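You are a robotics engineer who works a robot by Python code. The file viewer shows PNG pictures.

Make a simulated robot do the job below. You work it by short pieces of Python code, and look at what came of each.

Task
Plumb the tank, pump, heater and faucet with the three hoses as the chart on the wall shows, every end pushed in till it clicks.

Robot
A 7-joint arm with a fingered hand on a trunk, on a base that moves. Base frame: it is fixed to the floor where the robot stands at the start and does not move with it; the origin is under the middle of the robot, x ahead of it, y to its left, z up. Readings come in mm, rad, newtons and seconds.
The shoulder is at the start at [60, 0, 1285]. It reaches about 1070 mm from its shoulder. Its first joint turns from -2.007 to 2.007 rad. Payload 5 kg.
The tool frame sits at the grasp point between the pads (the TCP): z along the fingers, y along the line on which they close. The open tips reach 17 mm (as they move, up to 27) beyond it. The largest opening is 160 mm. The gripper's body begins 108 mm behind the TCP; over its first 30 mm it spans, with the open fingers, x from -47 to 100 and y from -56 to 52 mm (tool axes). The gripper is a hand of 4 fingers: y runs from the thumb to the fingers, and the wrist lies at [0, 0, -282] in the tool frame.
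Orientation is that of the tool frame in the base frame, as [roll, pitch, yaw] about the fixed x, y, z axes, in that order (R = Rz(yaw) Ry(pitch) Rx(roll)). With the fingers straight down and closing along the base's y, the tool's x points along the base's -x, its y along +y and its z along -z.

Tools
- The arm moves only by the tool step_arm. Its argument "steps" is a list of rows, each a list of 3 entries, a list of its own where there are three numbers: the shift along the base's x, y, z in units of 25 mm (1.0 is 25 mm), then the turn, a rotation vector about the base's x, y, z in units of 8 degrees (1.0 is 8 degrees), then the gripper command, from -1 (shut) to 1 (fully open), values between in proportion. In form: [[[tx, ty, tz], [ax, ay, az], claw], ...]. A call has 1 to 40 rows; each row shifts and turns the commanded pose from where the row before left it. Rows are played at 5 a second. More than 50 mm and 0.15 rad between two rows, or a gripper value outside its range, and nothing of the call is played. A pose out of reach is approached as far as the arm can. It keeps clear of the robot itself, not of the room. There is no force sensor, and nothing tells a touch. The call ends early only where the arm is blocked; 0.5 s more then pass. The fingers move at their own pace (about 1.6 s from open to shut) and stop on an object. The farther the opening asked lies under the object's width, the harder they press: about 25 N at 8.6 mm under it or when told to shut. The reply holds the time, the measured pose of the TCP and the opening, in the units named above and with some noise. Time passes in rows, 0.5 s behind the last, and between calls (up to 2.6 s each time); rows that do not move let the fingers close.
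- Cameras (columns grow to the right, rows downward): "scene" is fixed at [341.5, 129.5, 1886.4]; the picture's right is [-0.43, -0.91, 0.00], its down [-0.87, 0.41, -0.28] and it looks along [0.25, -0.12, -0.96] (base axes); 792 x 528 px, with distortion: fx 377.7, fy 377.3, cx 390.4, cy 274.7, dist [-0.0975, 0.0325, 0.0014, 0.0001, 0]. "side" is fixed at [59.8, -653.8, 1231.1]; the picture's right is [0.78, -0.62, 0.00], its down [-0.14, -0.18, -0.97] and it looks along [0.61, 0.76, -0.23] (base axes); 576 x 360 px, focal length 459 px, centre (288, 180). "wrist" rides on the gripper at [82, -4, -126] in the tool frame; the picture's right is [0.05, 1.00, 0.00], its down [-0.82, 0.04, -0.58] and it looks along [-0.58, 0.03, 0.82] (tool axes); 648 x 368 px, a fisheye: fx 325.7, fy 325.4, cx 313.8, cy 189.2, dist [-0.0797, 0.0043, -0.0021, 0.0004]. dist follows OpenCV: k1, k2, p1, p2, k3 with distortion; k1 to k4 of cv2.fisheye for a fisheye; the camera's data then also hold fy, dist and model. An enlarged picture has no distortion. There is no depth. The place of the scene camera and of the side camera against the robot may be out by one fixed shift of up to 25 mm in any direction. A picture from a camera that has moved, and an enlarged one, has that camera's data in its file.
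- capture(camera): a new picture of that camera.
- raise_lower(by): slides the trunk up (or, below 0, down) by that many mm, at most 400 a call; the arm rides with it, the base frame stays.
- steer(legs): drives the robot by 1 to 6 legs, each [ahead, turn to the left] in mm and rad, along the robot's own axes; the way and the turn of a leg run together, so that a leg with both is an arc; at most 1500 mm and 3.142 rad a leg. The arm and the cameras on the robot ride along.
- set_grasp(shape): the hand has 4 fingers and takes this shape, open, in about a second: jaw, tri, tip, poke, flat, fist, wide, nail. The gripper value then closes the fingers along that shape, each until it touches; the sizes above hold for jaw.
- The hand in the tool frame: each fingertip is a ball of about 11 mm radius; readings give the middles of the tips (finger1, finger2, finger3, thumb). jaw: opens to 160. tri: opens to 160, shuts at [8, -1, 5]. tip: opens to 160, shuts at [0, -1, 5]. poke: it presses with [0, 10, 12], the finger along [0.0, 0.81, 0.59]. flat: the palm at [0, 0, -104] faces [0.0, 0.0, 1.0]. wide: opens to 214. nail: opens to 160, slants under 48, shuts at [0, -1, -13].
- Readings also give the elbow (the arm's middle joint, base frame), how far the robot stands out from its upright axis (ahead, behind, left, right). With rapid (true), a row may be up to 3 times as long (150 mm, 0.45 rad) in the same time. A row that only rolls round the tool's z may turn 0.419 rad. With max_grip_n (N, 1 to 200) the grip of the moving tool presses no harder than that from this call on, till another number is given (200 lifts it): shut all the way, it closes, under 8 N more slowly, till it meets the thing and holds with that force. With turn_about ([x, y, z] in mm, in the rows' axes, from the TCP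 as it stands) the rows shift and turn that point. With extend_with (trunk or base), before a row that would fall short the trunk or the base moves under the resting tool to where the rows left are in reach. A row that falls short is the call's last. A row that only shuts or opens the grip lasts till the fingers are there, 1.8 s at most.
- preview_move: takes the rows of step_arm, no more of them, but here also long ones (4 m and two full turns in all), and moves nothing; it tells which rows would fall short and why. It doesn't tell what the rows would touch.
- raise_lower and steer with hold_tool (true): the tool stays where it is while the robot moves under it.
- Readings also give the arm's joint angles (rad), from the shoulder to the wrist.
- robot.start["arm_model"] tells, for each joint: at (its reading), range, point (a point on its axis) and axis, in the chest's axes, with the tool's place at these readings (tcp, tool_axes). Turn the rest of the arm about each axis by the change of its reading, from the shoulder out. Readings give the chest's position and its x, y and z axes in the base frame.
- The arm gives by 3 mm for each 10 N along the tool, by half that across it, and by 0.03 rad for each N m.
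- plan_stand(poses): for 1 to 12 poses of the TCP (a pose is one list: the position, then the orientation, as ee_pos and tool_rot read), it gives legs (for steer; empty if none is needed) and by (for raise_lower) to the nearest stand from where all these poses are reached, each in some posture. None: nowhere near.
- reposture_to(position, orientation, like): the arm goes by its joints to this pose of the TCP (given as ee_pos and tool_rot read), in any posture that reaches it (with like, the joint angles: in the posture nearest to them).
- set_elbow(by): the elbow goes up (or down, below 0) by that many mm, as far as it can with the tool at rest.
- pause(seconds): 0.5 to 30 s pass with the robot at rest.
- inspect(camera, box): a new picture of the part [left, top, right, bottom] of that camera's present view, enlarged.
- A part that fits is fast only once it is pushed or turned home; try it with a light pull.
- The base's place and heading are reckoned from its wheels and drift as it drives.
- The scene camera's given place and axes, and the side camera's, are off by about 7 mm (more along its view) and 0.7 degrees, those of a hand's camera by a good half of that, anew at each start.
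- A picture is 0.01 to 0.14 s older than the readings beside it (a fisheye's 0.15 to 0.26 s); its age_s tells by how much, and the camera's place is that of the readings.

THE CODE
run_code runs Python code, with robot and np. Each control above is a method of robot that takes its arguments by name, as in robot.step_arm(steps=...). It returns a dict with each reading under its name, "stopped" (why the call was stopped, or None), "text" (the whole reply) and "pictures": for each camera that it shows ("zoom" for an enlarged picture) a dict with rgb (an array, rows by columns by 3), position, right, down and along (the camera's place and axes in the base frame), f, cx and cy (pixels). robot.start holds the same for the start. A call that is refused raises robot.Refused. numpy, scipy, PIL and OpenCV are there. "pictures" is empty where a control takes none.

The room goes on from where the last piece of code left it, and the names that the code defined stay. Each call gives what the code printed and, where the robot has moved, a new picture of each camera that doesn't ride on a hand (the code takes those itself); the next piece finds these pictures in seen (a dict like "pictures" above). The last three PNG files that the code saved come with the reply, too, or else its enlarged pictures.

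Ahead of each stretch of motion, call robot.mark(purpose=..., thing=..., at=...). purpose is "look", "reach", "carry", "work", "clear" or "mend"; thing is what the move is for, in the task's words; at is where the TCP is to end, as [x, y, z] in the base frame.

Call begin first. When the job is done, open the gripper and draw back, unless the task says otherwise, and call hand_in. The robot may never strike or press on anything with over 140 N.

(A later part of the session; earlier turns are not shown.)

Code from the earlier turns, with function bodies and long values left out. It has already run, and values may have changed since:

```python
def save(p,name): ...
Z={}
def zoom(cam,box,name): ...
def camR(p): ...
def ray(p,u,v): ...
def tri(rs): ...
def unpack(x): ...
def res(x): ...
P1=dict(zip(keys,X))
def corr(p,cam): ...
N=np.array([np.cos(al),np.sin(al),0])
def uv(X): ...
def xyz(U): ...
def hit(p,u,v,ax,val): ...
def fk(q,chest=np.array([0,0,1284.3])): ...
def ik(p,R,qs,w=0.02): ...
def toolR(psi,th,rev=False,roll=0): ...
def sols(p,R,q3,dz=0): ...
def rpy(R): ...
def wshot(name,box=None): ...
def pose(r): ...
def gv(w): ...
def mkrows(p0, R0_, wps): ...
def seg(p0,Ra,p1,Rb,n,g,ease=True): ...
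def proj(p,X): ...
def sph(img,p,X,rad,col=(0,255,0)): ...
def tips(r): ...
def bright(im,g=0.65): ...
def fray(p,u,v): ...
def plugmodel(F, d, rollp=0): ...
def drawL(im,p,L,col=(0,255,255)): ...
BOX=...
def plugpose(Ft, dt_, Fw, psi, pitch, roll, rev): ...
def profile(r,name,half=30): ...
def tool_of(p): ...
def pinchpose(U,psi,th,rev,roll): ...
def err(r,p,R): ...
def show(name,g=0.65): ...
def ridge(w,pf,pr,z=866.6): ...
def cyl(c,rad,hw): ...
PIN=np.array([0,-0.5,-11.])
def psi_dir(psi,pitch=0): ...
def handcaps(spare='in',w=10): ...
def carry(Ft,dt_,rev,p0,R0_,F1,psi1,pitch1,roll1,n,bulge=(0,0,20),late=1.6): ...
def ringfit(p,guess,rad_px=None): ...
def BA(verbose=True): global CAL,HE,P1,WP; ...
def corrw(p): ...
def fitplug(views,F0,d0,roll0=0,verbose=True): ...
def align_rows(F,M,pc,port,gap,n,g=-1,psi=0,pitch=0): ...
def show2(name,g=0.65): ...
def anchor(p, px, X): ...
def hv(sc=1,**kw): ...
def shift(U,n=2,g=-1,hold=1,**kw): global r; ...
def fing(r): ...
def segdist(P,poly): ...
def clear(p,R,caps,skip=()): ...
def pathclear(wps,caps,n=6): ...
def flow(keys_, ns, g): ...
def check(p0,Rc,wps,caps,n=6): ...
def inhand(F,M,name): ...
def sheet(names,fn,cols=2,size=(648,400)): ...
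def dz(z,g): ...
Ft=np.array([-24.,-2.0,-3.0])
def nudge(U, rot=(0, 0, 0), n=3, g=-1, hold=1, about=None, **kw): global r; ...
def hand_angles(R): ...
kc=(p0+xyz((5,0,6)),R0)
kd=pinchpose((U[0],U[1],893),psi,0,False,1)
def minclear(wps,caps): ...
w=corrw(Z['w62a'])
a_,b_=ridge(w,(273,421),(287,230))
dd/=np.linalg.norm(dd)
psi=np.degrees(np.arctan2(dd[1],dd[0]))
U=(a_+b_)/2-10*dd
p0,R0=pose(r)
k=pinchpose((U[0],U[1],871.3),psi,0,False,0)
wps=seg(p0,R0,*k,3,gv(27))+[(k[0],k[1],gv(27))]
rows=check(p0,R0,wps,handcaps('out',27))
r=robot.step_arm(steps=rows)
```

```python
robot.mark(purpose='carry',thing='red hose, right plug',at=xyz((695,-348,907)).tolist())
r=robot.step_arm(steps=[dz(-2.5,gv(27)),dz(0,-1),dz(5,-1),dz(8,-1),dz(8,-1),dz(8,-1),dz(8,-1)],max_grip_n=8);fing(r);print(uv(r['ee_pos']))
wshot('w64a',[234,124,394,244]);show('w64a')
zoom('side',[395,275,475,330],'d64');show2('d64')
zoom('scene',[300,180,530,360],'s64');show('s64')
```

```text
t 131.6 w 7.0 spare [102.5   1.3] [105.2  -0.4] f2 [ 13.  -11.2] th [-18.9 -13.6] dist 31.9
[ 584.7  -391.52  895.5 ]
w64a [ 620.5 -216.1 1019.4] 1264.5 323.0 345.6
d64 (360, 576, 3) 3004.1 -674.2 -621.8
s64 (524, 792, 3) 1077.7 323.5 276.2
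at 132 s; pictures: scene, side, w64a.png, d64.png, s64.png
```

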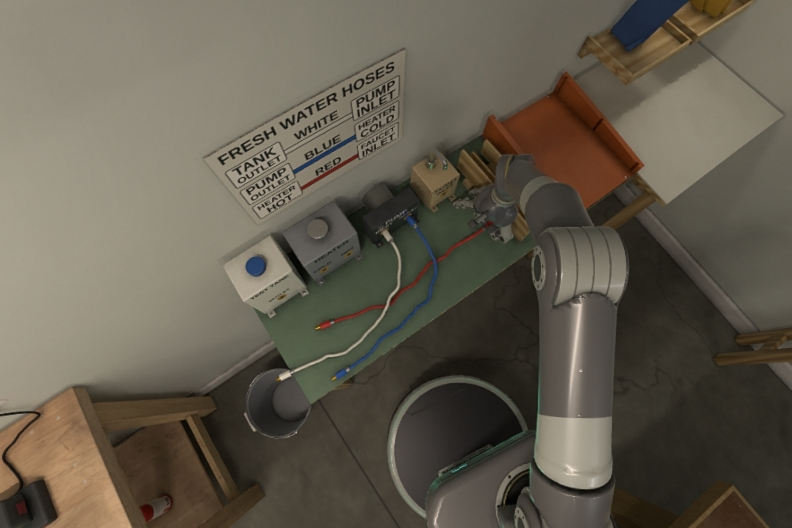

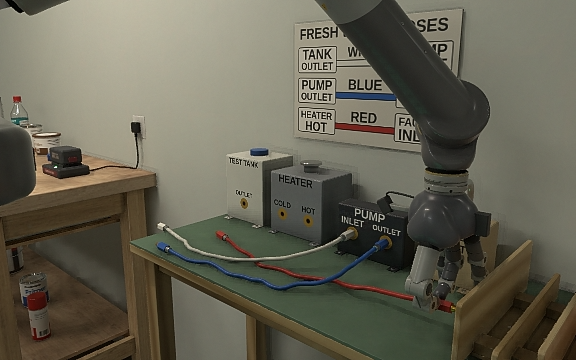

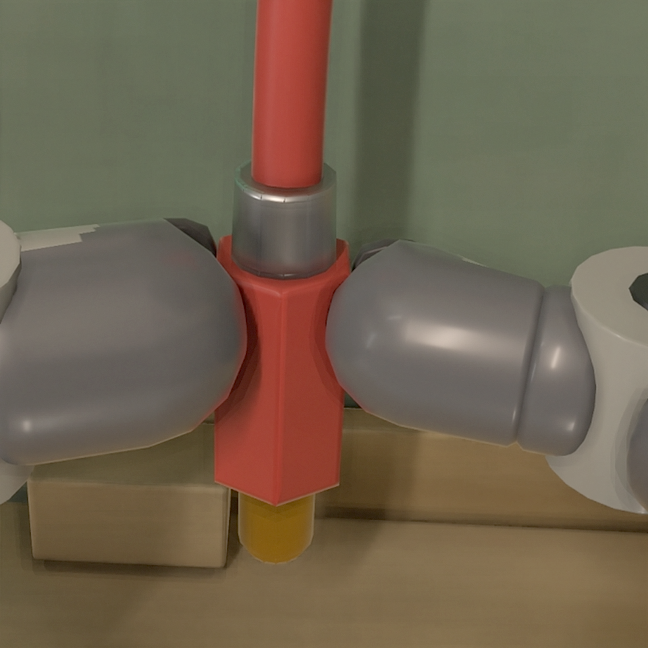

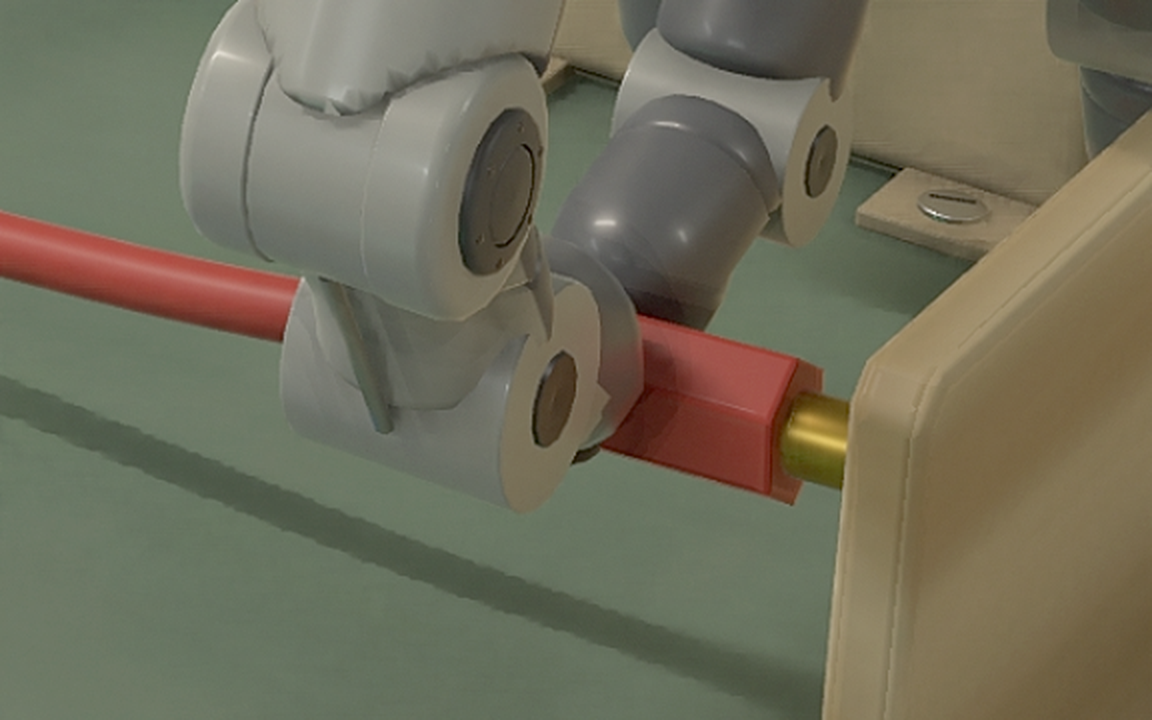

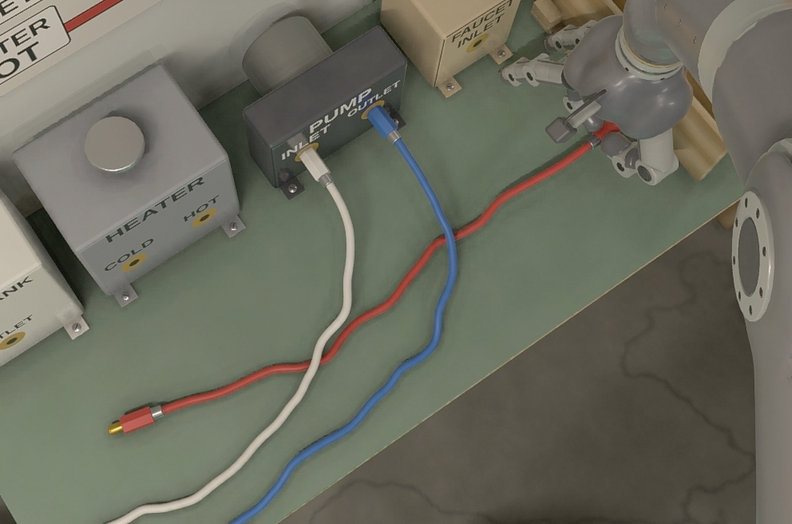

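```python
BOX['spout']=((745,815),(-356,-340),(1014,1048));BOX['spoutpost']=((790,826),(-366,-330),(968,1030))
_hc=handcaps
def handcaps2(spare='in',w=8): return [c for c in _hc(spare,w) if c[0]!='back']+[('fin',(-56,-8,-130),(-56,-8,-146),15)]
caps=handcaps2('in',8)
w=corrw(Z['w64a']);d=corr(Z['d64'],'side');p0,R0=pose(r)
Lw=hv(fT=(277,505),fUL=(339,484),fUR=(216,482),rT=(281,292))
Ld=hv(sc=2,fT=(797,359),fUR=(772,417),fDR=(771,493),fD=(792,504),fUL=(822,368))
F,M=fitplug([(w,Lw),(d,Ld)],p0+R0@Ft,-R0[:,0]);pc,Rc,Ftm,dtm=inhand(F,M,'w64a')
Ft=np.array([-25.3,-2.5,-3.6]);dt_=np.array([-1,-0.03,-0.04]);dt_/=np.linalg.norm(dt_)
PT=P1['fau'];port=uv(PT)
for psi,pitch,roll in[(3,5,8),(3,5,14),(5,5,14),(5,7,14),(7,5,14),(5,5,20)]:
    for depth in(8.5,):
        dirn=uv(psi_dir(psi,pitch));Fw=port+np.array([depth,0,0])-14*dirn
        p,R=plugpose(Ft,dt_,xyz(Fw),psi,pitch,roll,False)
        print(psi,pitch,roll,depth,end=': ');pathclear([(p,R,-1)],caps,5)
        pathclear([(p-N*10,R,-1)],handcaps2('out',27),3)
psi,pitch,roll=5,6,12
F1=port+np.array([-18,0,0])-14*uv(psi_dir(psi,pitch))
wps=carry(Ft,dt_,False,p0,R0,F1,psi,pitch,roll,16,bulge=(-4,0,10),late=1.0)
rows=check(p0,R0,wps,caps,8)
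print(robot.preview_move(steps=rows)['text'])
for p,R,g in wps[::3]:print(np.round(uv(p+R@Ft)),np.round(uv(R@dt_),2))
```

```text
F [ 583.81 -418.21  897.95] tip [ 584.7  -432.11  899.39] psi -86.4 pitch 5.9 roll -0.5 res [ 0.6  0.9  0.9  0.8  0.3  1.1 -0.   0.2 -0.9 -0.4 -0.9  0.6 -0.5  0.8  0.2  0.8 -0.7 -0. ]
in tool [-26.49  -0.72  -2.94] [-0.99  0.04 -0.1 ] lean -5.8 skew 2.4 s 25.5 offset 10.8
3 5 8 8.5: spare-30/pump -2.2 @0; fin/spout -1.6 @0; palm/spout 0.5 @0; spare-30/faucet 3.7 @0; wrist/spout 8.3 @0
fin/spout -1.5 @0; spare-30/pump 8.8 @0; palm/spout 10.5 @0
3 5 14 8.5: spare-30/pump -1.3 @0; palm/spout -0.2 @0; spare-30/faucet 3.3 @0; spare-30/spout 9.1 @0; fin/spout 11.1 @0
spare-30/pump 9.6 @0; palm/spout 9.8 @0; thumb/board 10.9 @0
5 5 14 8.5: palm/spout -0.3 @0; spare-30/pump 1.9 @0; spare-30/faucet 4.2 @0; spare-30/spout 9.4 @0; thumb/faucet 10.1 @0
palm/spout 9.7 @0; thumb/board 9.8 @0; fin/spout 10.6 @0
5 7 14 8.5: spare-30/pump 2.6 @0; palm/spout 4.1 @0; spare-30/faucet 5.6 @0; thumb/faucet 10.2 @0; fin/spout 11.0 @0
thumb/board 9.7 @0; fin/spout 11.3 @0; palm/spout 14.1 @0
7 5 14 8.5: palm/spout -0.5 @0; spare-30/pump 5.1 @0; spare-30/faucet 5.3 @0; thumb/faucet 8.5 @0; spare-30/spout 9.7 @0
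thumb/board 8.7 @0; palm/spout 9.5 @0; fin/spout 10.1 @0
5 5 20 8.5: palm/spout 0.5 @0; spare-30/pump 2.6 @0; spare-30/faucet 3.3 @0; spare-30/spout 7.9 @0; thumb/faucet 9.7 @0
thumb/board 6.9 @0; palm/spout 9.9 @0; spare-30/pump 13.8 @0
fin/spout 13.5 @15; spare-30/faucet 15.2 @7; thumb/board 16.7 @12; spare-30/blue 20.0 @15; spare-30/rackbase 20.4 @0; spare-30/pump 23.4 @11; spare+30/table 25.3 @0; spare-30/table 25.5 @0
16 rows, max turn 0.138, max shift 8.4
every row is in reach
fingertips at the last pose, as now bent (base frame): [[665.0, -151.0, 918.0], [720.0, -229.0, 914.0], [722.0, -132.0, 923.0], [729.0, -260.0, 910.0]]
[ 586. -415.  900.] [ 0.05 -1.    0.04]
[ 603. -404.  906.] [ 0.31 -0.95  0.05]
[ 628. -389.  911.] [ 0.63 -0.77  0.07]
[ 657. -372.  912.] [ 0.89 -0.46  0.08]
[ 684. -358.  909.] [ 0.99 -0.13  0.1 ]
[ 701. -349.  906.] [0.99 0.09 0.1 ]
at 132 s; pictures: scene, side
```

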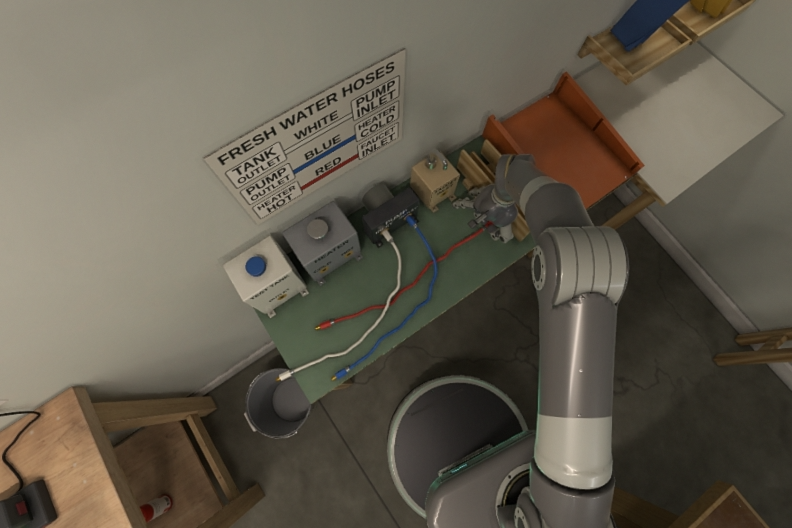

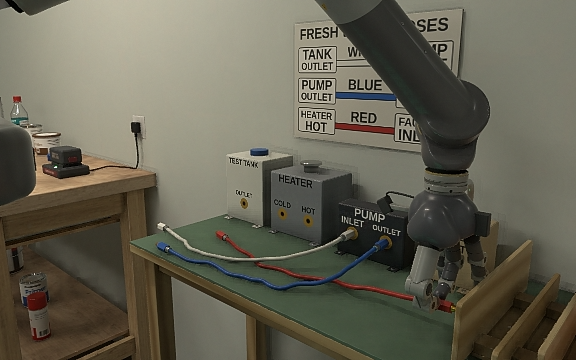

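```python
r=robot.step_arm(steps=rows[:11],max_grip_n=16);fing(r)
wshot('w65a',[244,150,384,290]);show('w65a')
zoom('side',[380,235,476,330],'d65');show('d65')
```

```text
t 134.2 w 5.6 spare [94.9  3.8] [96.1  3.7] f2 [ 13.  -11.2] th [-18.8 -13.4] dist 31.8
w65a [ 605.1 -260.  1022. ] 1417.8 322.9 177.8
d65 (360, 576, 3) 1739.2 -242.5 -208.4
at 134 s; pictures: scene, side, w65a.png, d65.png
```

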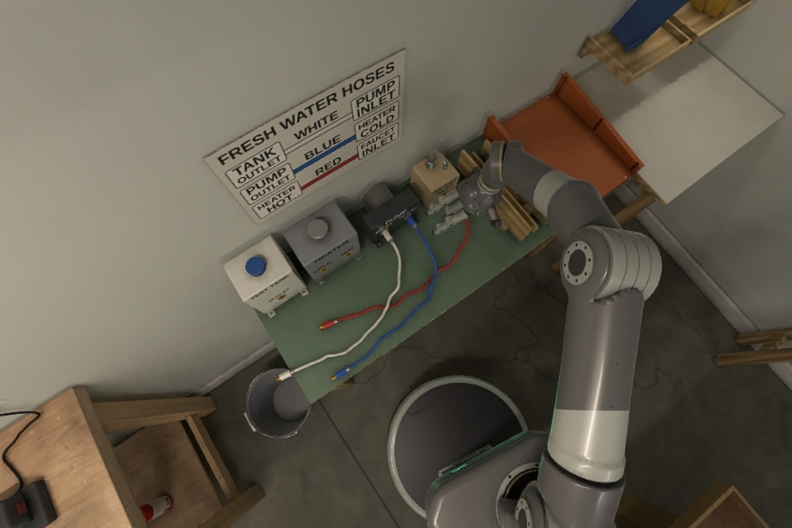

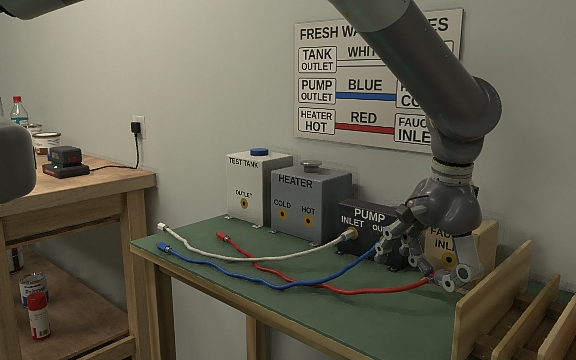

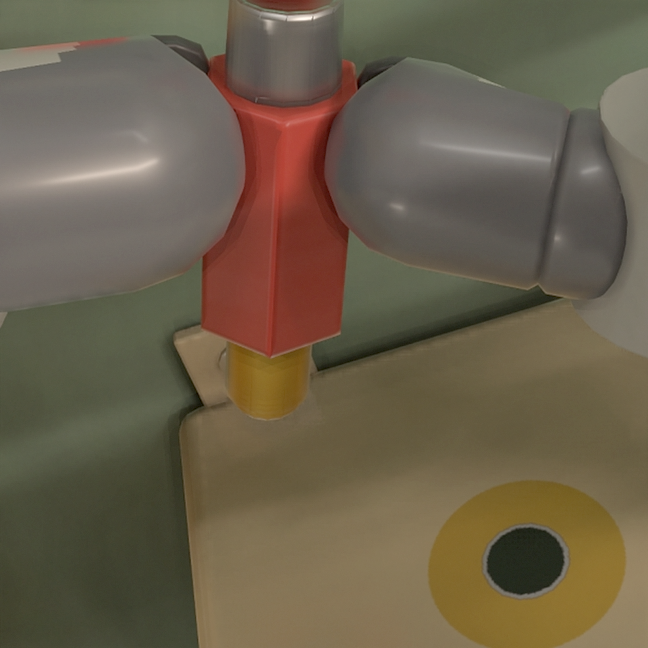

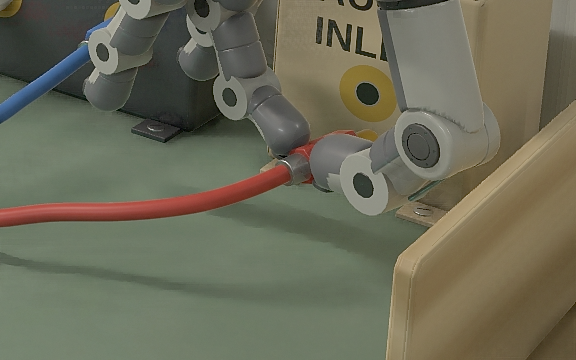

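```python
r=robot.step_arm(steps=rows[11:]+[[[0,0,0],[0,0,0],-1]]);err(r,*wps[-1][:2]);fing(r)
wshot('w66a',[244,150,384,290]);show('w66a')
zoom('side',[416,248,464,278],'d66b');show2('d66b',0.6)
```

```text
err [-0.05 -0.21 -2.06] [-3.86 -0.71 -3.26] chest tilt [0. 0.] width 5.6
t 135.8 w 5.6 spare [94.9  3.8] [96.1  3.7] f2 [ 13.  -11.2] th [-18.8 -13.4] dist 31.8
w66a [ 645.1 -292.2 1013.5] 1417.8 322.9 177.8
d66b (360, 576, 3) 5507.5 -1536.0 -816.0
at 136 s; pictures: scene, side, w66a.png, d66b.png
```

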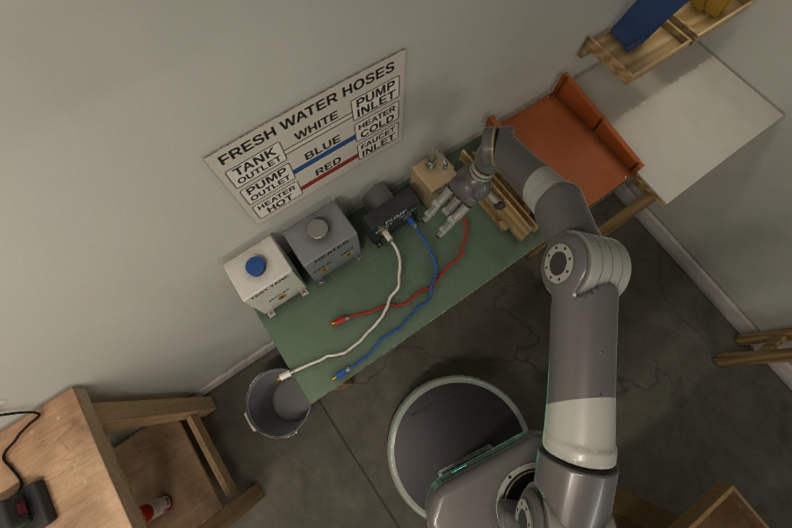

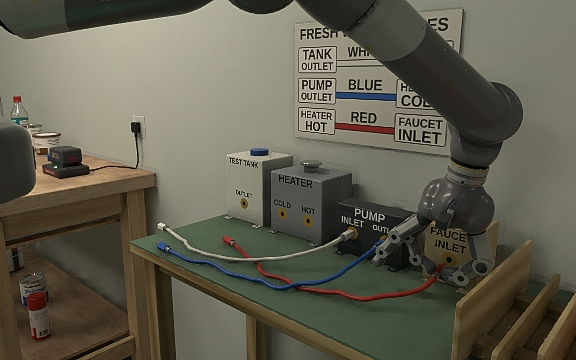

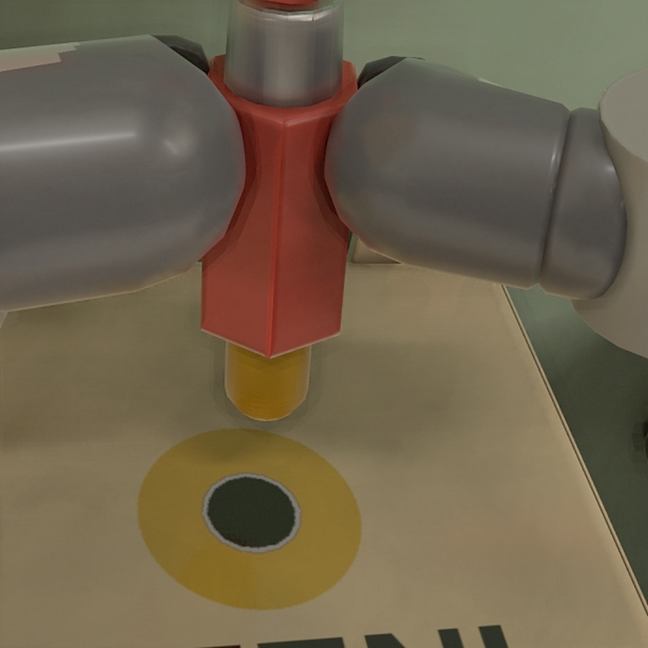

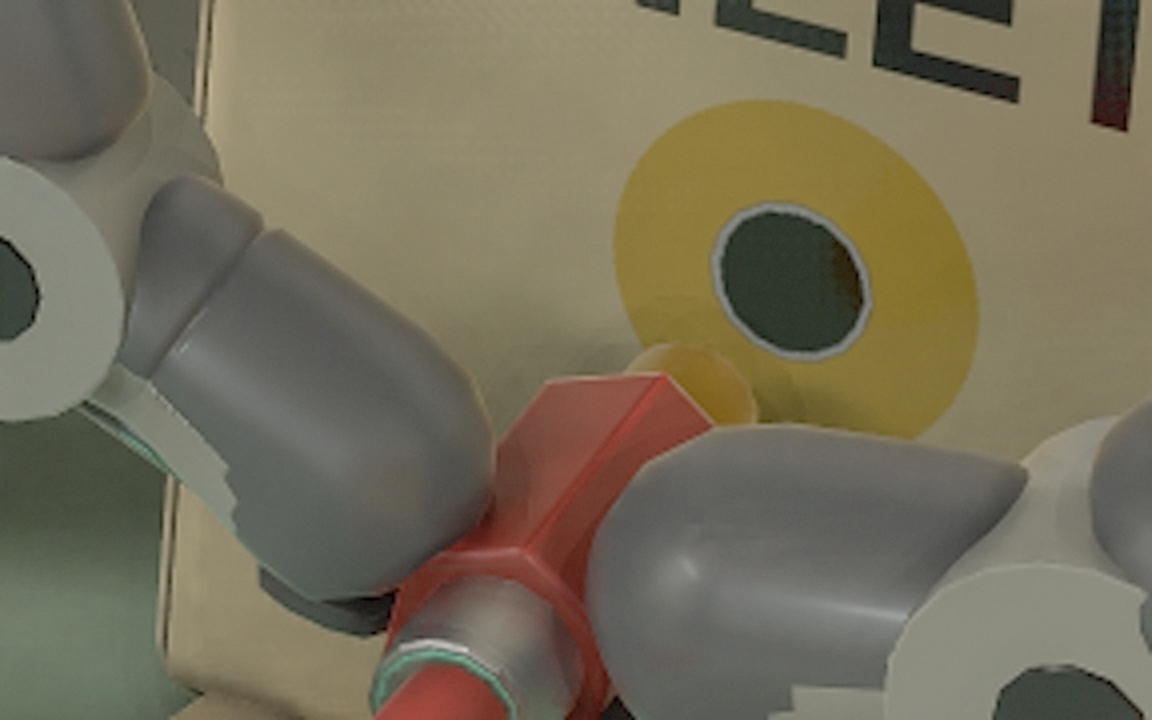

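```python
w=anchor(corrw(Z['w66a']),(251.5,513),PT);d=anchor(corr(Z['d66b'],'side'),(791/2,282/2),PT)
p0,R0=pose(r)
Lw=hv(fT=(269,357),fUL=(340,331),fUR=(201,329),rT=(285,118))
Ld=hv(sc=2,fT=(665,374),fUL=(547,381),rT=(524,550))
F,M=fitplug([(w,Lw),(d,Ld)],p0+R0@Ft,R0@dt_,12);pc,Rc,Ft1,dt1=inhand(F,M,'w66a')
e=uv(F+14*M[:,0]-PT);print(e);hand_angles(Rc)
robot.mark(purpose='work',thing='red hose plug into faucet inlet',at=(p0+N*32).tolist())
if abs(e[1])<5 and abs(e[2])<5:
    nudge([-2.5-e[0],0.2-e[1],0.2-e[2]],n=3,hold=2)
    wshot('w67a',[244,150,384,290]);show('w67a')
    zoom('side',[420,246,468,276],'d67b');show2('d67b',0.6)
```

```text
anchor shift [-0.08 -0.05 -0.13]
anchor shift [ 0.05 -0.    0.1 ]
F [ 700.89 -350.62  902.54] tip [ 714.74 -349.15  903.93] psi 6.0 pitch 5.7 roll 11.1 res [-0.2  0.1 -0.1  0.3 -0.6 -0.1 -0.5  0.4 -0.3 -0.1 -0.6  0.  -0.5  0.1]
in tool [-24.54  -1.93  -3.01] [-1.   -0.01 -0.03] lean -1.7 skew -0.5 s 24.3 offset 8.8
[-18.1   -0.95  -3.11]
hand heading 6.9 lean 4.1 roll 11.6  y-axis yaw 7.8
t 136.8 pinch moved [17.32  1.1   5.1 ] at [ 692.59 -351.25  914.45] tilt [ 0.  -0.1] width 5.6 None
w67a [ 660.9 -288.5 1019.4] 1417.8 322.9 177.8
d67b (360, 576, 3) 5507.5 -1584.0 -792.0
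at 137 s; pictures: scene, side, w67a.png, d67b.png
```

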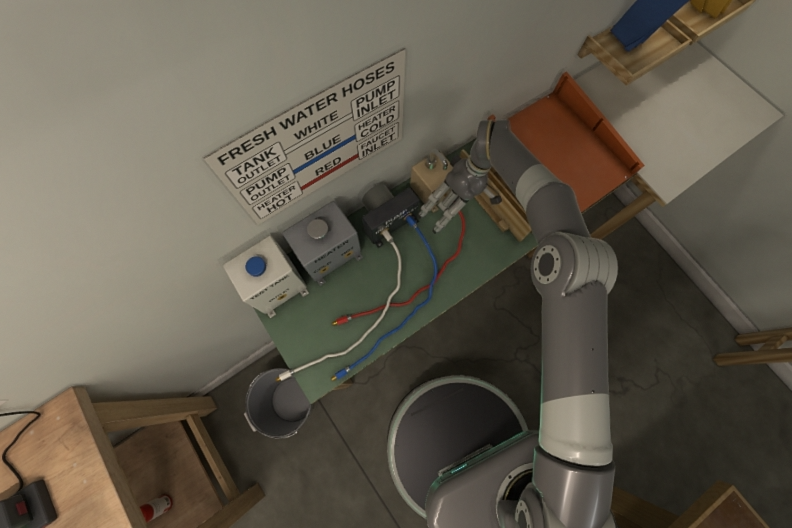

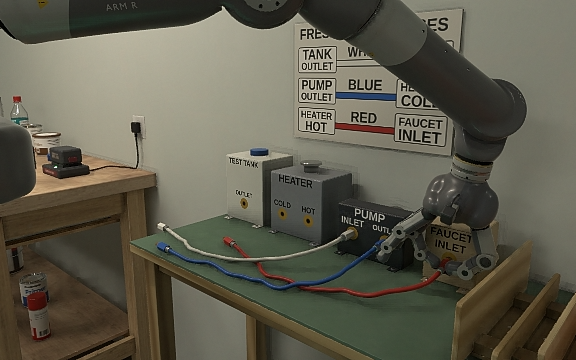

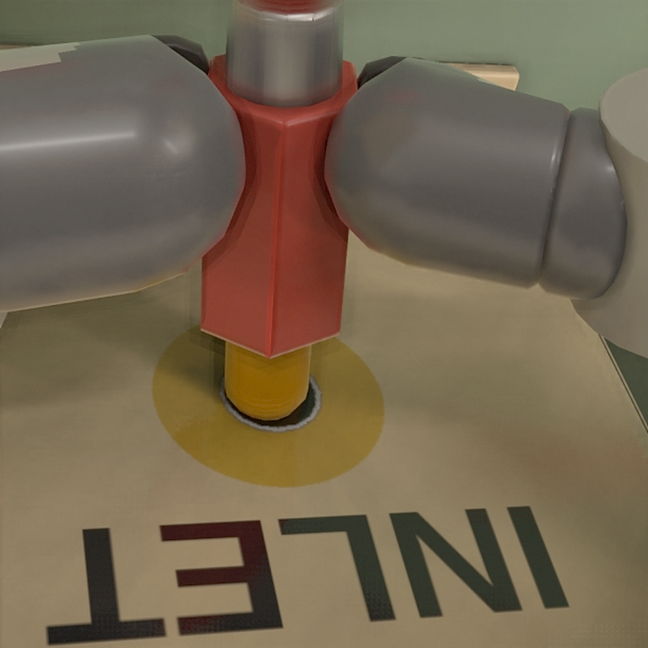

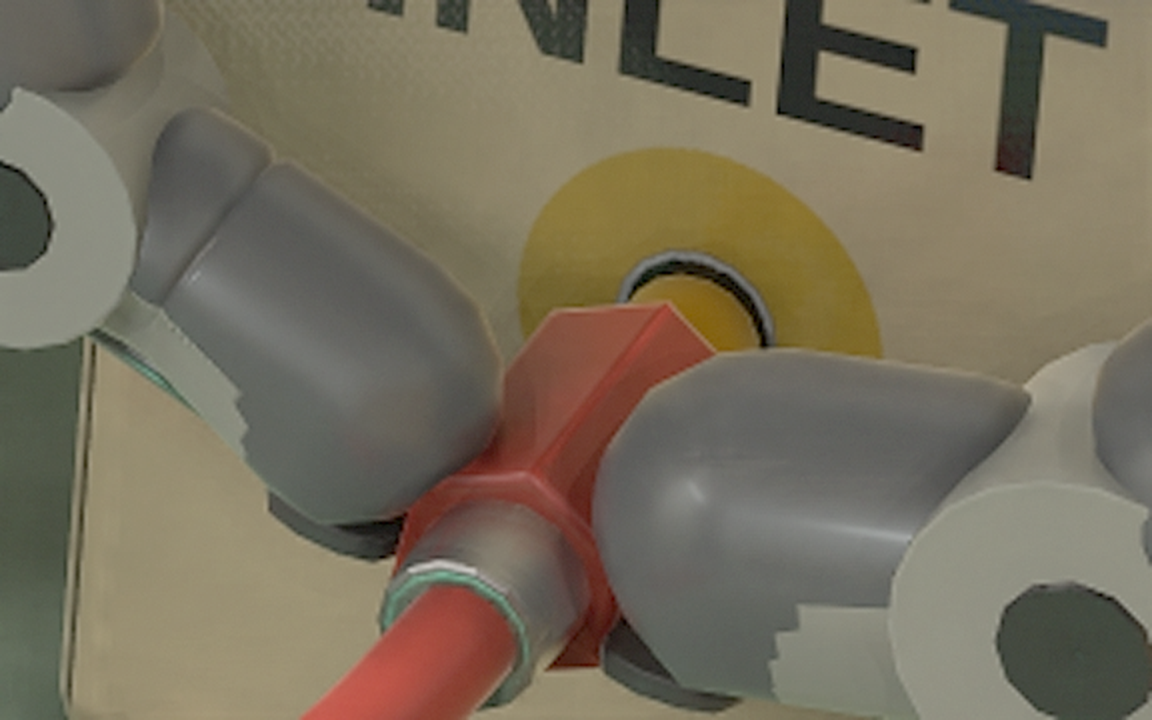

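```python
w=anchor(corrw(Z['w67a']),(270.5,396),PT);ds=(695/2,330/2);d=anchor(corr(Z['d67b'],'side'),ds,PT)
p0,R0=pose(r)
Ld=hv(sc=2,fT=(669,301),fUL=(553,310),rT=(530,477),rDR=(598,667))
F,M=fitplug([(w,Lw),(d,Ld)],p0+R0@Ft1,R0@dt1,12);e=uv(F+14*M[:,0]-PT);print(e)
pb,Rb=tool_of(Z['w67a']);pathclear([(pb+N*(8-e[0]),Rb,-1)],caps)
if abs(e[1])<1.3 and abs(e[2])<1.3:
    nudge([13-e[0],0.8-e[1],0.8-e[2]],n=4,hold=2,max_grip_n=22)
    wshot('w68a',[244,150,384,290]);show('w68a')
    zoom('side',[420,246,468,276],'d68b');show2('d68b',0.6)
    pb,Rb=tool_of(Z['w68a']);pathclear([(pb,Rb,-1)],caps)
```

```text
anchor shift [-0.13 -1.59 -0.72]
anchor shift [ 0.05 -0.    0.1 ]
F [ 717.48 -351.02  906.93] tip [ 731.34 -349.64  908.38] psi 5.7 pitch 5.9 roll 9.4 res [ 0.1 -0.   0.   0.  -0.4 -0.1 -0.1  0.3 -0.  -0.3 -0.3 -0.  -0.2 -0.5  0.   0.8]
[-1.5  -1.44  1.34]
spare-30/pump 1.6 @0; palm/spout 2.3 @0; spare-30/faucet 6.0 @0; fin/spout 7.2 @0; thumb/faucet 10.9 @0; spare-30/spout 12.3 @0
at 137 s; pictures: none, as the robot has not moved
```

```python
def rowsU(L,g=-1): return [[(xyz(u)/25).tolist(),[0,0,0],g] for u in L]
p0,R0=pose(r)
r=robot.step_arm(steps=rowsU([(0.5,1.8,-1.3),(1.5,0,0),(4,0.2,0.2),(4,0.2,0.2),(4.5,0.2,0.2),(0,0,0),(0,0,0)]),max_grip_n=22)
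print(uv(pose(r)[0]-p0),np.array(r['chest axes'])[2][:2]*1000,r['stopped']);fing(r)
wshot('w68a',[244,150,384,290]);show('w68a')
zoom('side',[420,246,468,276],'d68b');show2('d68b',0.6)
pb,Rb=tool_of(Z['w68a']);pathclear([(pb,Rb,-1)],caps)
```

```text
[7.25 1.68 0.2 ] [-1.4 -0.2] None
t 138.3 w 4.7 spare [94.9  3.8] [95.4  5.3] f2 [ 13.  -11.2] th [-18.6 -14.5] dist 31.6
w68a [ 668.8 -286.1 1016.5] 1417.8 322.9 177.8
d68b (360, 576, 3) 5507.5 -1584.0 -792.0
spare-30/pump 3.2 @0; palm/spout 3.6 @0; fin/spout 5.9 @0; spare-30/faucet 6.8 @0; thumb/faucet 12.3 @0; wrist/spout 13.9 @0
at 138 s; pictures: scene, side, w68a.png, d68b.png
```

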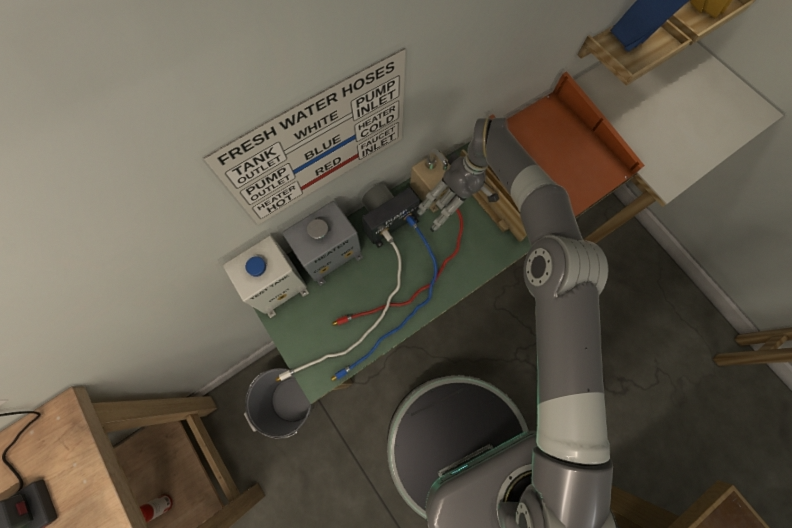

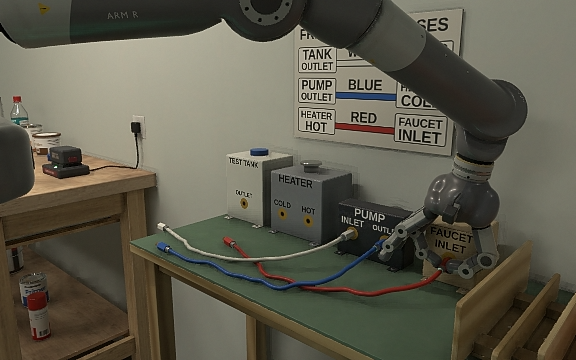

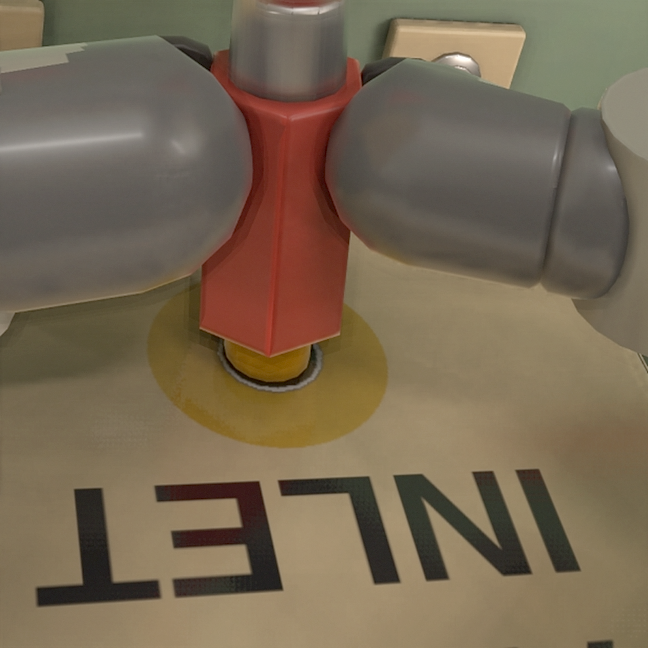

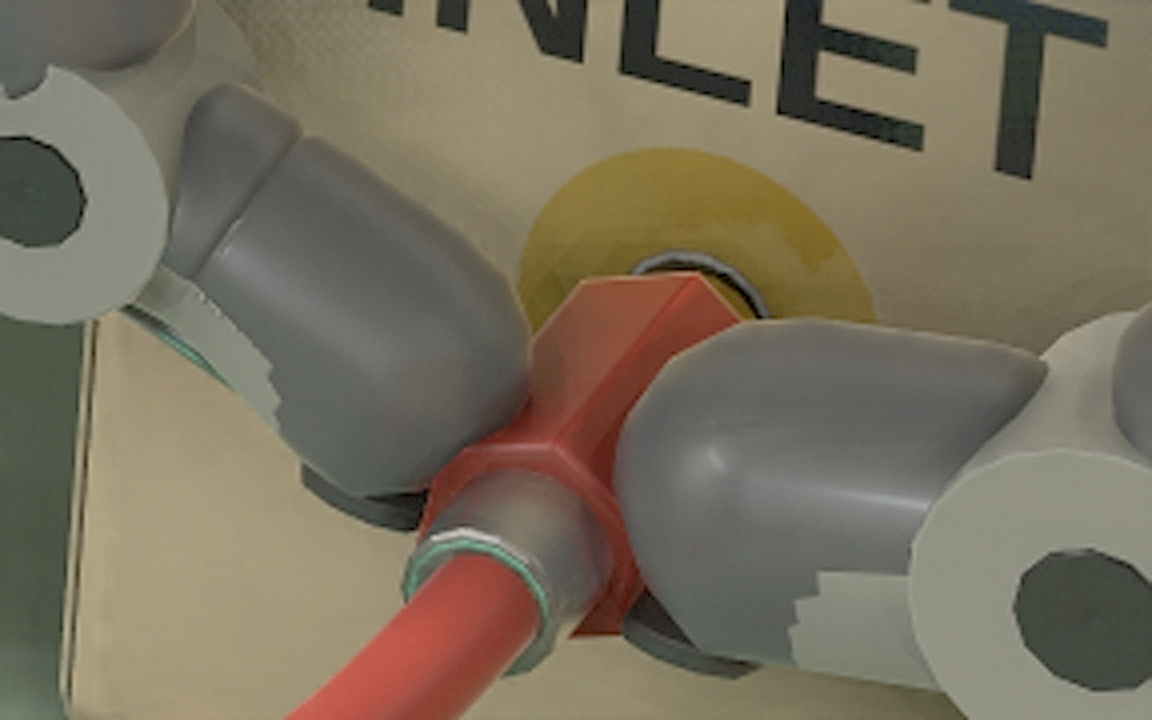

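```python
w=anchor(corrw(Z['w68a']),(270,356),PT);d=anchor(corr(Z['d68b'],'side'),ds,PT)
Lw=hv(fT=(269,356),fUL=(340,333),fUR=(199,328),rT=(290,114))
Ld=hv(sc=2,fT=(696,271),fUL=(581,280),rT=(553,445),rDR=(620,635))
F,M=fitplug([(w,Lw),(d,Ld)],F,M[:,0],12);e=uv(F+14*M[:,0]-PT);print(e);_=inhand(F,M,'w68a');hand_angles(pose(r)[1])
```

```text
anchor shift [ 0.79 -1.25  0.38]
anchor shift [ 0.05 -0.    0.1 ]
F [ 724.93 -349.79  906.58] tip [ 738.8  -348.61  908.08] psi 4.8 pitch 6.1 roll 9.5 res [-0.   0.1  0.  -0.1 -0.4 -0.  -0.2  0.2 -0.1 -0.2 -0.3 -0.  -0.3 -0.4 -0.   0.7]
[ 5.96 -0.41  1.04]
in tool [-24.47  -3.23  -4.66] [-1.   -0.03 -0.04] lean -2.6 skew -1.6 s 24.2 offset 7.7
hand heading 7.0 lean 3.8 roll 11.7  y-axis yaw 7.8
at 138 s; pictures: none, as the robot has not moved
```

```python
nudge([3,0,0],n=1,hold=1)
nudge([-8,0,0],n=2,hold=0,max_grip_n=8)
nudge([-15,0.5,0.8],(0,-6,-1),n=6,hold=2,max_grip_n=1)
wshot('w69a',[244,150,384,290]);show('w69a')
zoom('side',[416,248,464,278],'d69b');show2('d69b',0.6);fing(r);hand_angles(pose(r)[1])
pb,Rb=tool_of(Z['w69a']);print(uv(pb+Rb@PIN));pathclear([(pb+N*10,Rb,-1)],caps)
```

```text
t 138.9 pinch moved [ 3.35 -0.55 -2.3 ] at [ 703.22 -350.14  912.34] tilt [-1.8 -0.1] width 4.6 None
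t 139.7 pinch moved [-0.64  1.33  2.  ] at [ 702.58 -348.81  914.34] tilt [-0.3 -0.3] width 4.8 None
t 141.7 pinch moved [-14.78   1.43   0.71] at [ 687.8  -347.39  915.06] tilt [ 0.2 -0.1] width 5.6 None
w69a [ 644.1 -285.9 1010.6] 1417.8 322.9 177.8
d69b (360, 576, 3) 5507.5 -1536.0 -816.0
t 141.7 w 5.6 spare [117.   -8.2] [118.6 -10.6] f2 [ 13.  -11.2] th [-19.5 -13.2] dist 32.5
hand heading 6.4 lean 9.9 roll 10.5  y-axis yaw 8.3
[ 686.89 -348.91  915.24]
spare-30/pump 5.9 @0; fin/spout 6.1 @0; thumb/faucet 15.6 @0; spare-30/faucet 16.8 @0; spare-30/blue 19.2 @0; palm/spout 20.0 @0
at 142 s; pictures: scene, side, w69a.png, d69b.png
```

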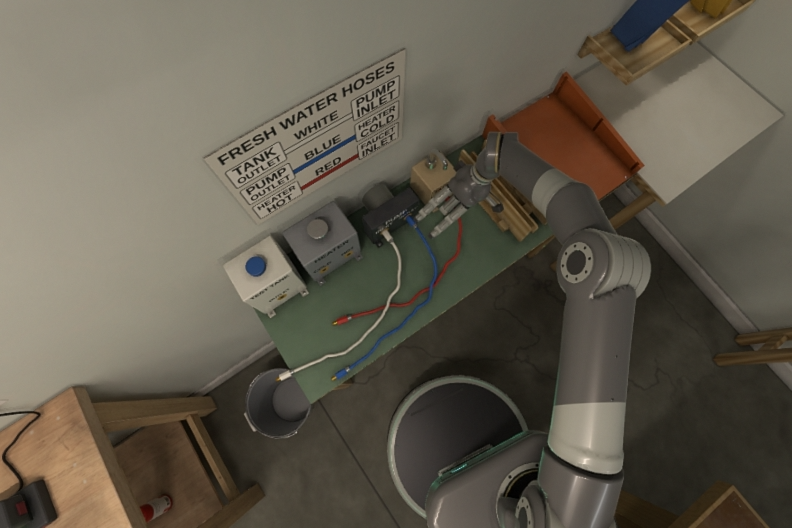

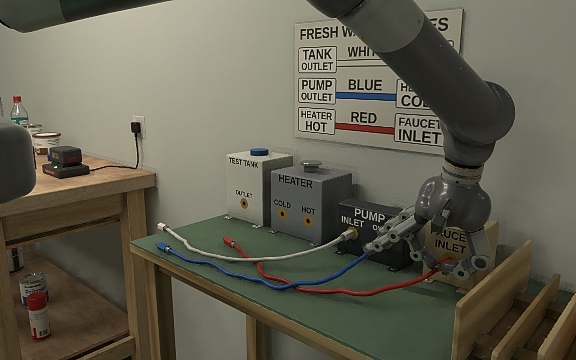

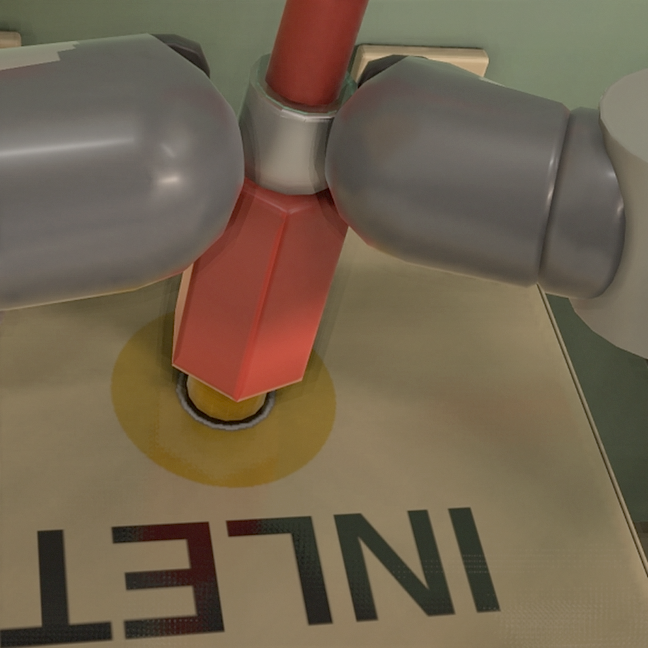

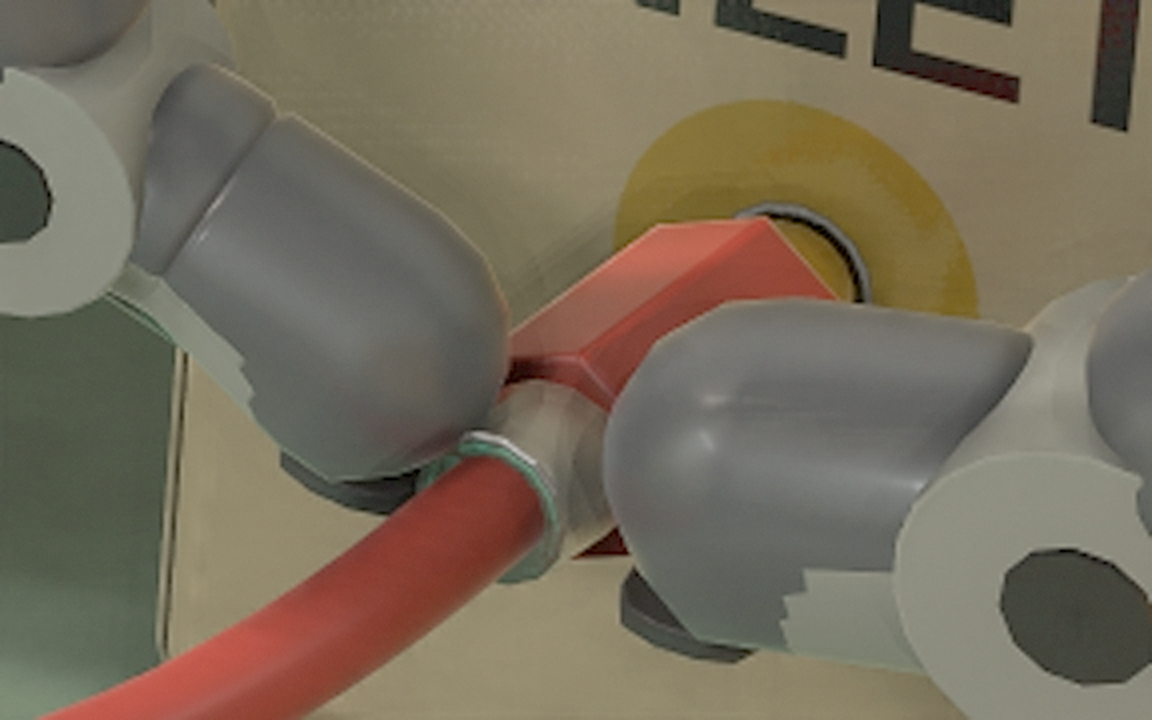

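```python
nudge([1,-1.8,0],n=1,hold=2,max_grip_n=25);fing(r)
nudge([17,0,0],n=5,hold=2)
wshot('w70a',[244,150,384,290]);show('w70a')
zoom('side',[420,246,468,276],'d70b');show2('d70b',0.6);fing(r)
pb,Rb=tool_of(Z['w70a']);print(uv(pb+Rb@PIN));pathclear([(pb,Rb,-1)],caps)
```

```text
t 142.8 pinch moved [-1.58 -3.69 -0.7 ] at [ 686.21 -351.08  914.36] tilt [ 0.  -0.2] width 1.7 None
t 142.8 w 1.7 spare [109.4  -1.6] [103.3   1.2] f2 [ 10.7 -11.7] th [-18.2 -12.8] dist 28.9
t 144.3 pinch moved [ 3.76 -1.25 -2.4 ] at [ 689.98 -352.33  911.96] tilt [-2.8 -0.2] width 1.9 None
w70a [ 649.8 -289.1 1007.2] 1417.8 322.9 177.8
d70b (360, 576, 3) 5507.5 -1584.0 -792.0
t 144.3 w 1.9 spare [106.4  -1.5] [94.6  4.9] f2 [ 11.8 -11.3] th [-15.5 -13. ] dist 27.3
[ 690.96 -352.45  911.  ]
fin/spout 11.7 @0; spare-30/pump 12.1 @0; thumb/board 18.5 @0; spare-30/faucet 18.8 @0; spare-30/blue 20.7 @0; thumb/faucet 21.5 @0
at 144 s; pictures: scene, side, w70a.png, d70b.png
```

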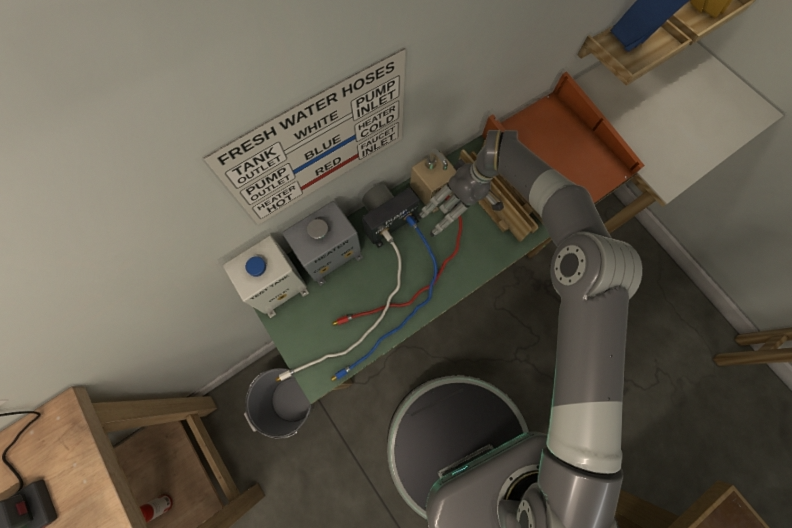

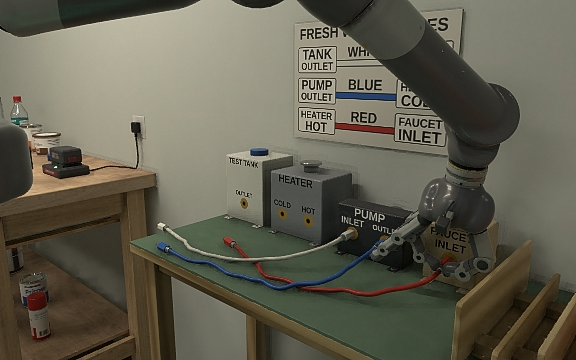

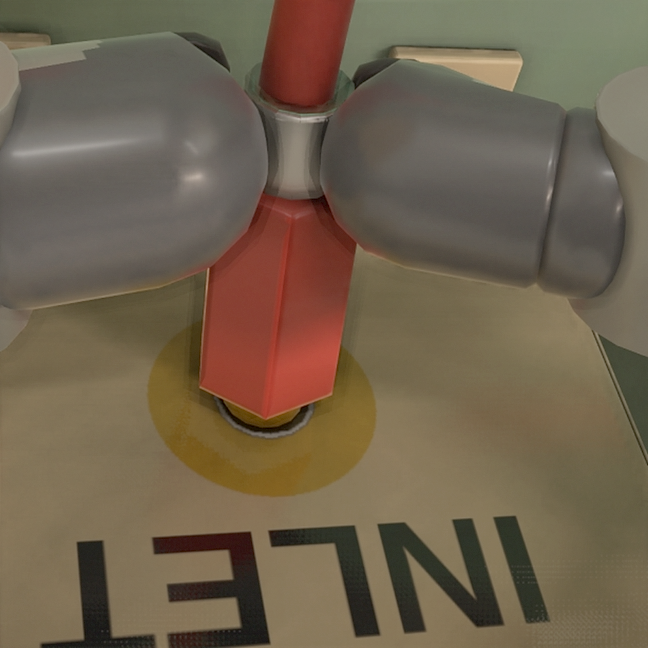

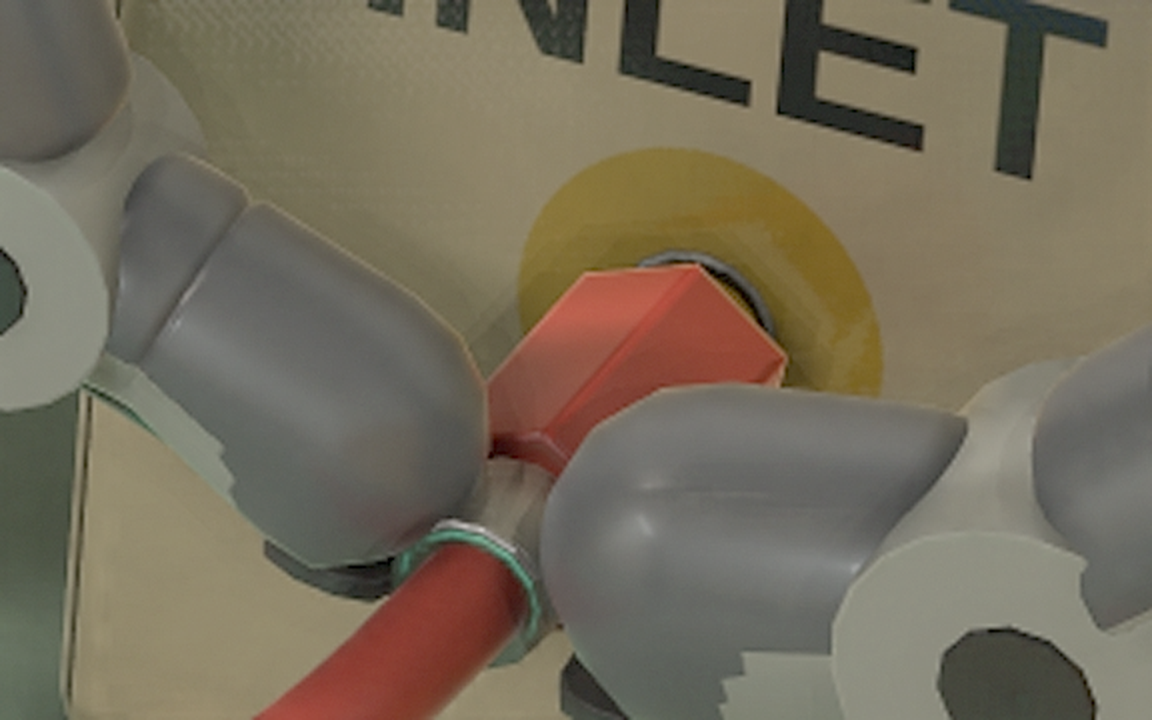

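```python
w=anchor(corrw(Z['w70a']),(264,404),PT);d=anchor(corr(Z['d70b'],'side'),ds,PT)
Lw=hv(fT=(267,418),fUL=(334,394),fUR=(199,387),rT=(294,214))
Ld=hv(sc=2,fT=(697,264),fUL=(585,273),fUR=(787,357),rT=(547,436))
F,M=fitplug([(w,Lw),(d,Ld)],F,M[:,0],12);e=uv(F+14*M[:,0]-PT);print(e);_=inhand(F,M,'w70a');hand_angles(pose(r)[1])
```

```text
anchor shift [-0.72 -1.   -1.37]
anchor shift [ 0.05 -0.    0.1 ]
F [ 725.22 -349.47  906.76] tip [ 739.1  -348.56  908.38] psi 3.7 pitch 6.7 roll 9.9 res [-0.4  0.4 -0.2  0.2 -0.6  0.1 -0.5  0.3 -0.3  0.  -0.7  0.1 -0.1  0.2 -0.6  0.1]
[ 6.25 -0.36  1.34]
in tool [-33.22  -3.2   -1.53] [-1.   -0.05  0.04] lean 2.2 skew -3.1 s 33.7 offset 8.2
hand heading 6.5 lean 9.3 roll 10.9  y-axis yaw 8.3
at 144 s; pictures: none, as the robot has not moved
```

```python
p0,R0=pose(r)
r=robot.step_arm(steps=rowsU([(-3,0.7,2.5),(-2,0.8,2.5),(0,0,0),(2.5,0,0.3),(2.5,0,0.3),(0,0,0),(0,0,0)]))
p1,R1=pose(r);print(uv(p1-p0),uv(p1+R1@PIN),np.array(r['chest axes'])[2][:2]*1000,r['stopped']);fing(r)
zoom('side',[420,246,468,276],'d71b');show2('d71b',0.6)
wshot('w71a',[244,150,384,290]);show('w71a')
pb,Rb=tool_of(Z['w71a']);print(uv(pb+Rb@PIN));pathclear([(pb,Rb,-1)],caps)
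```

```text
[4.76 2.58 3.7 ] [ 694.7  -349.69  915.67] [-1.5 -0.4] None
t 145.8 w 1.1 spare [106.4  -1.5] [94.6  4.9] f2 [ 11.9 -12.6] th [-16.  -12.2] dist 27.9
d71b (360, 576, 3) 5507.5 -1584.0 -792.0
w71a [ 653.3 -286.1 1012.6] 1417.8 322.9 177.8
[ 695.   -350.9   916.19]
spare-30/pump 7.4 @0; fin/spout 8.3 @0; spare-30/faucet 16.8 @0; thumb/faucet 17.7 @0; thumb/board 20.1 @0; palm/spout 20.5 @0
at 146 s; pictures: scene, side, d71b.png, w71a.png
```

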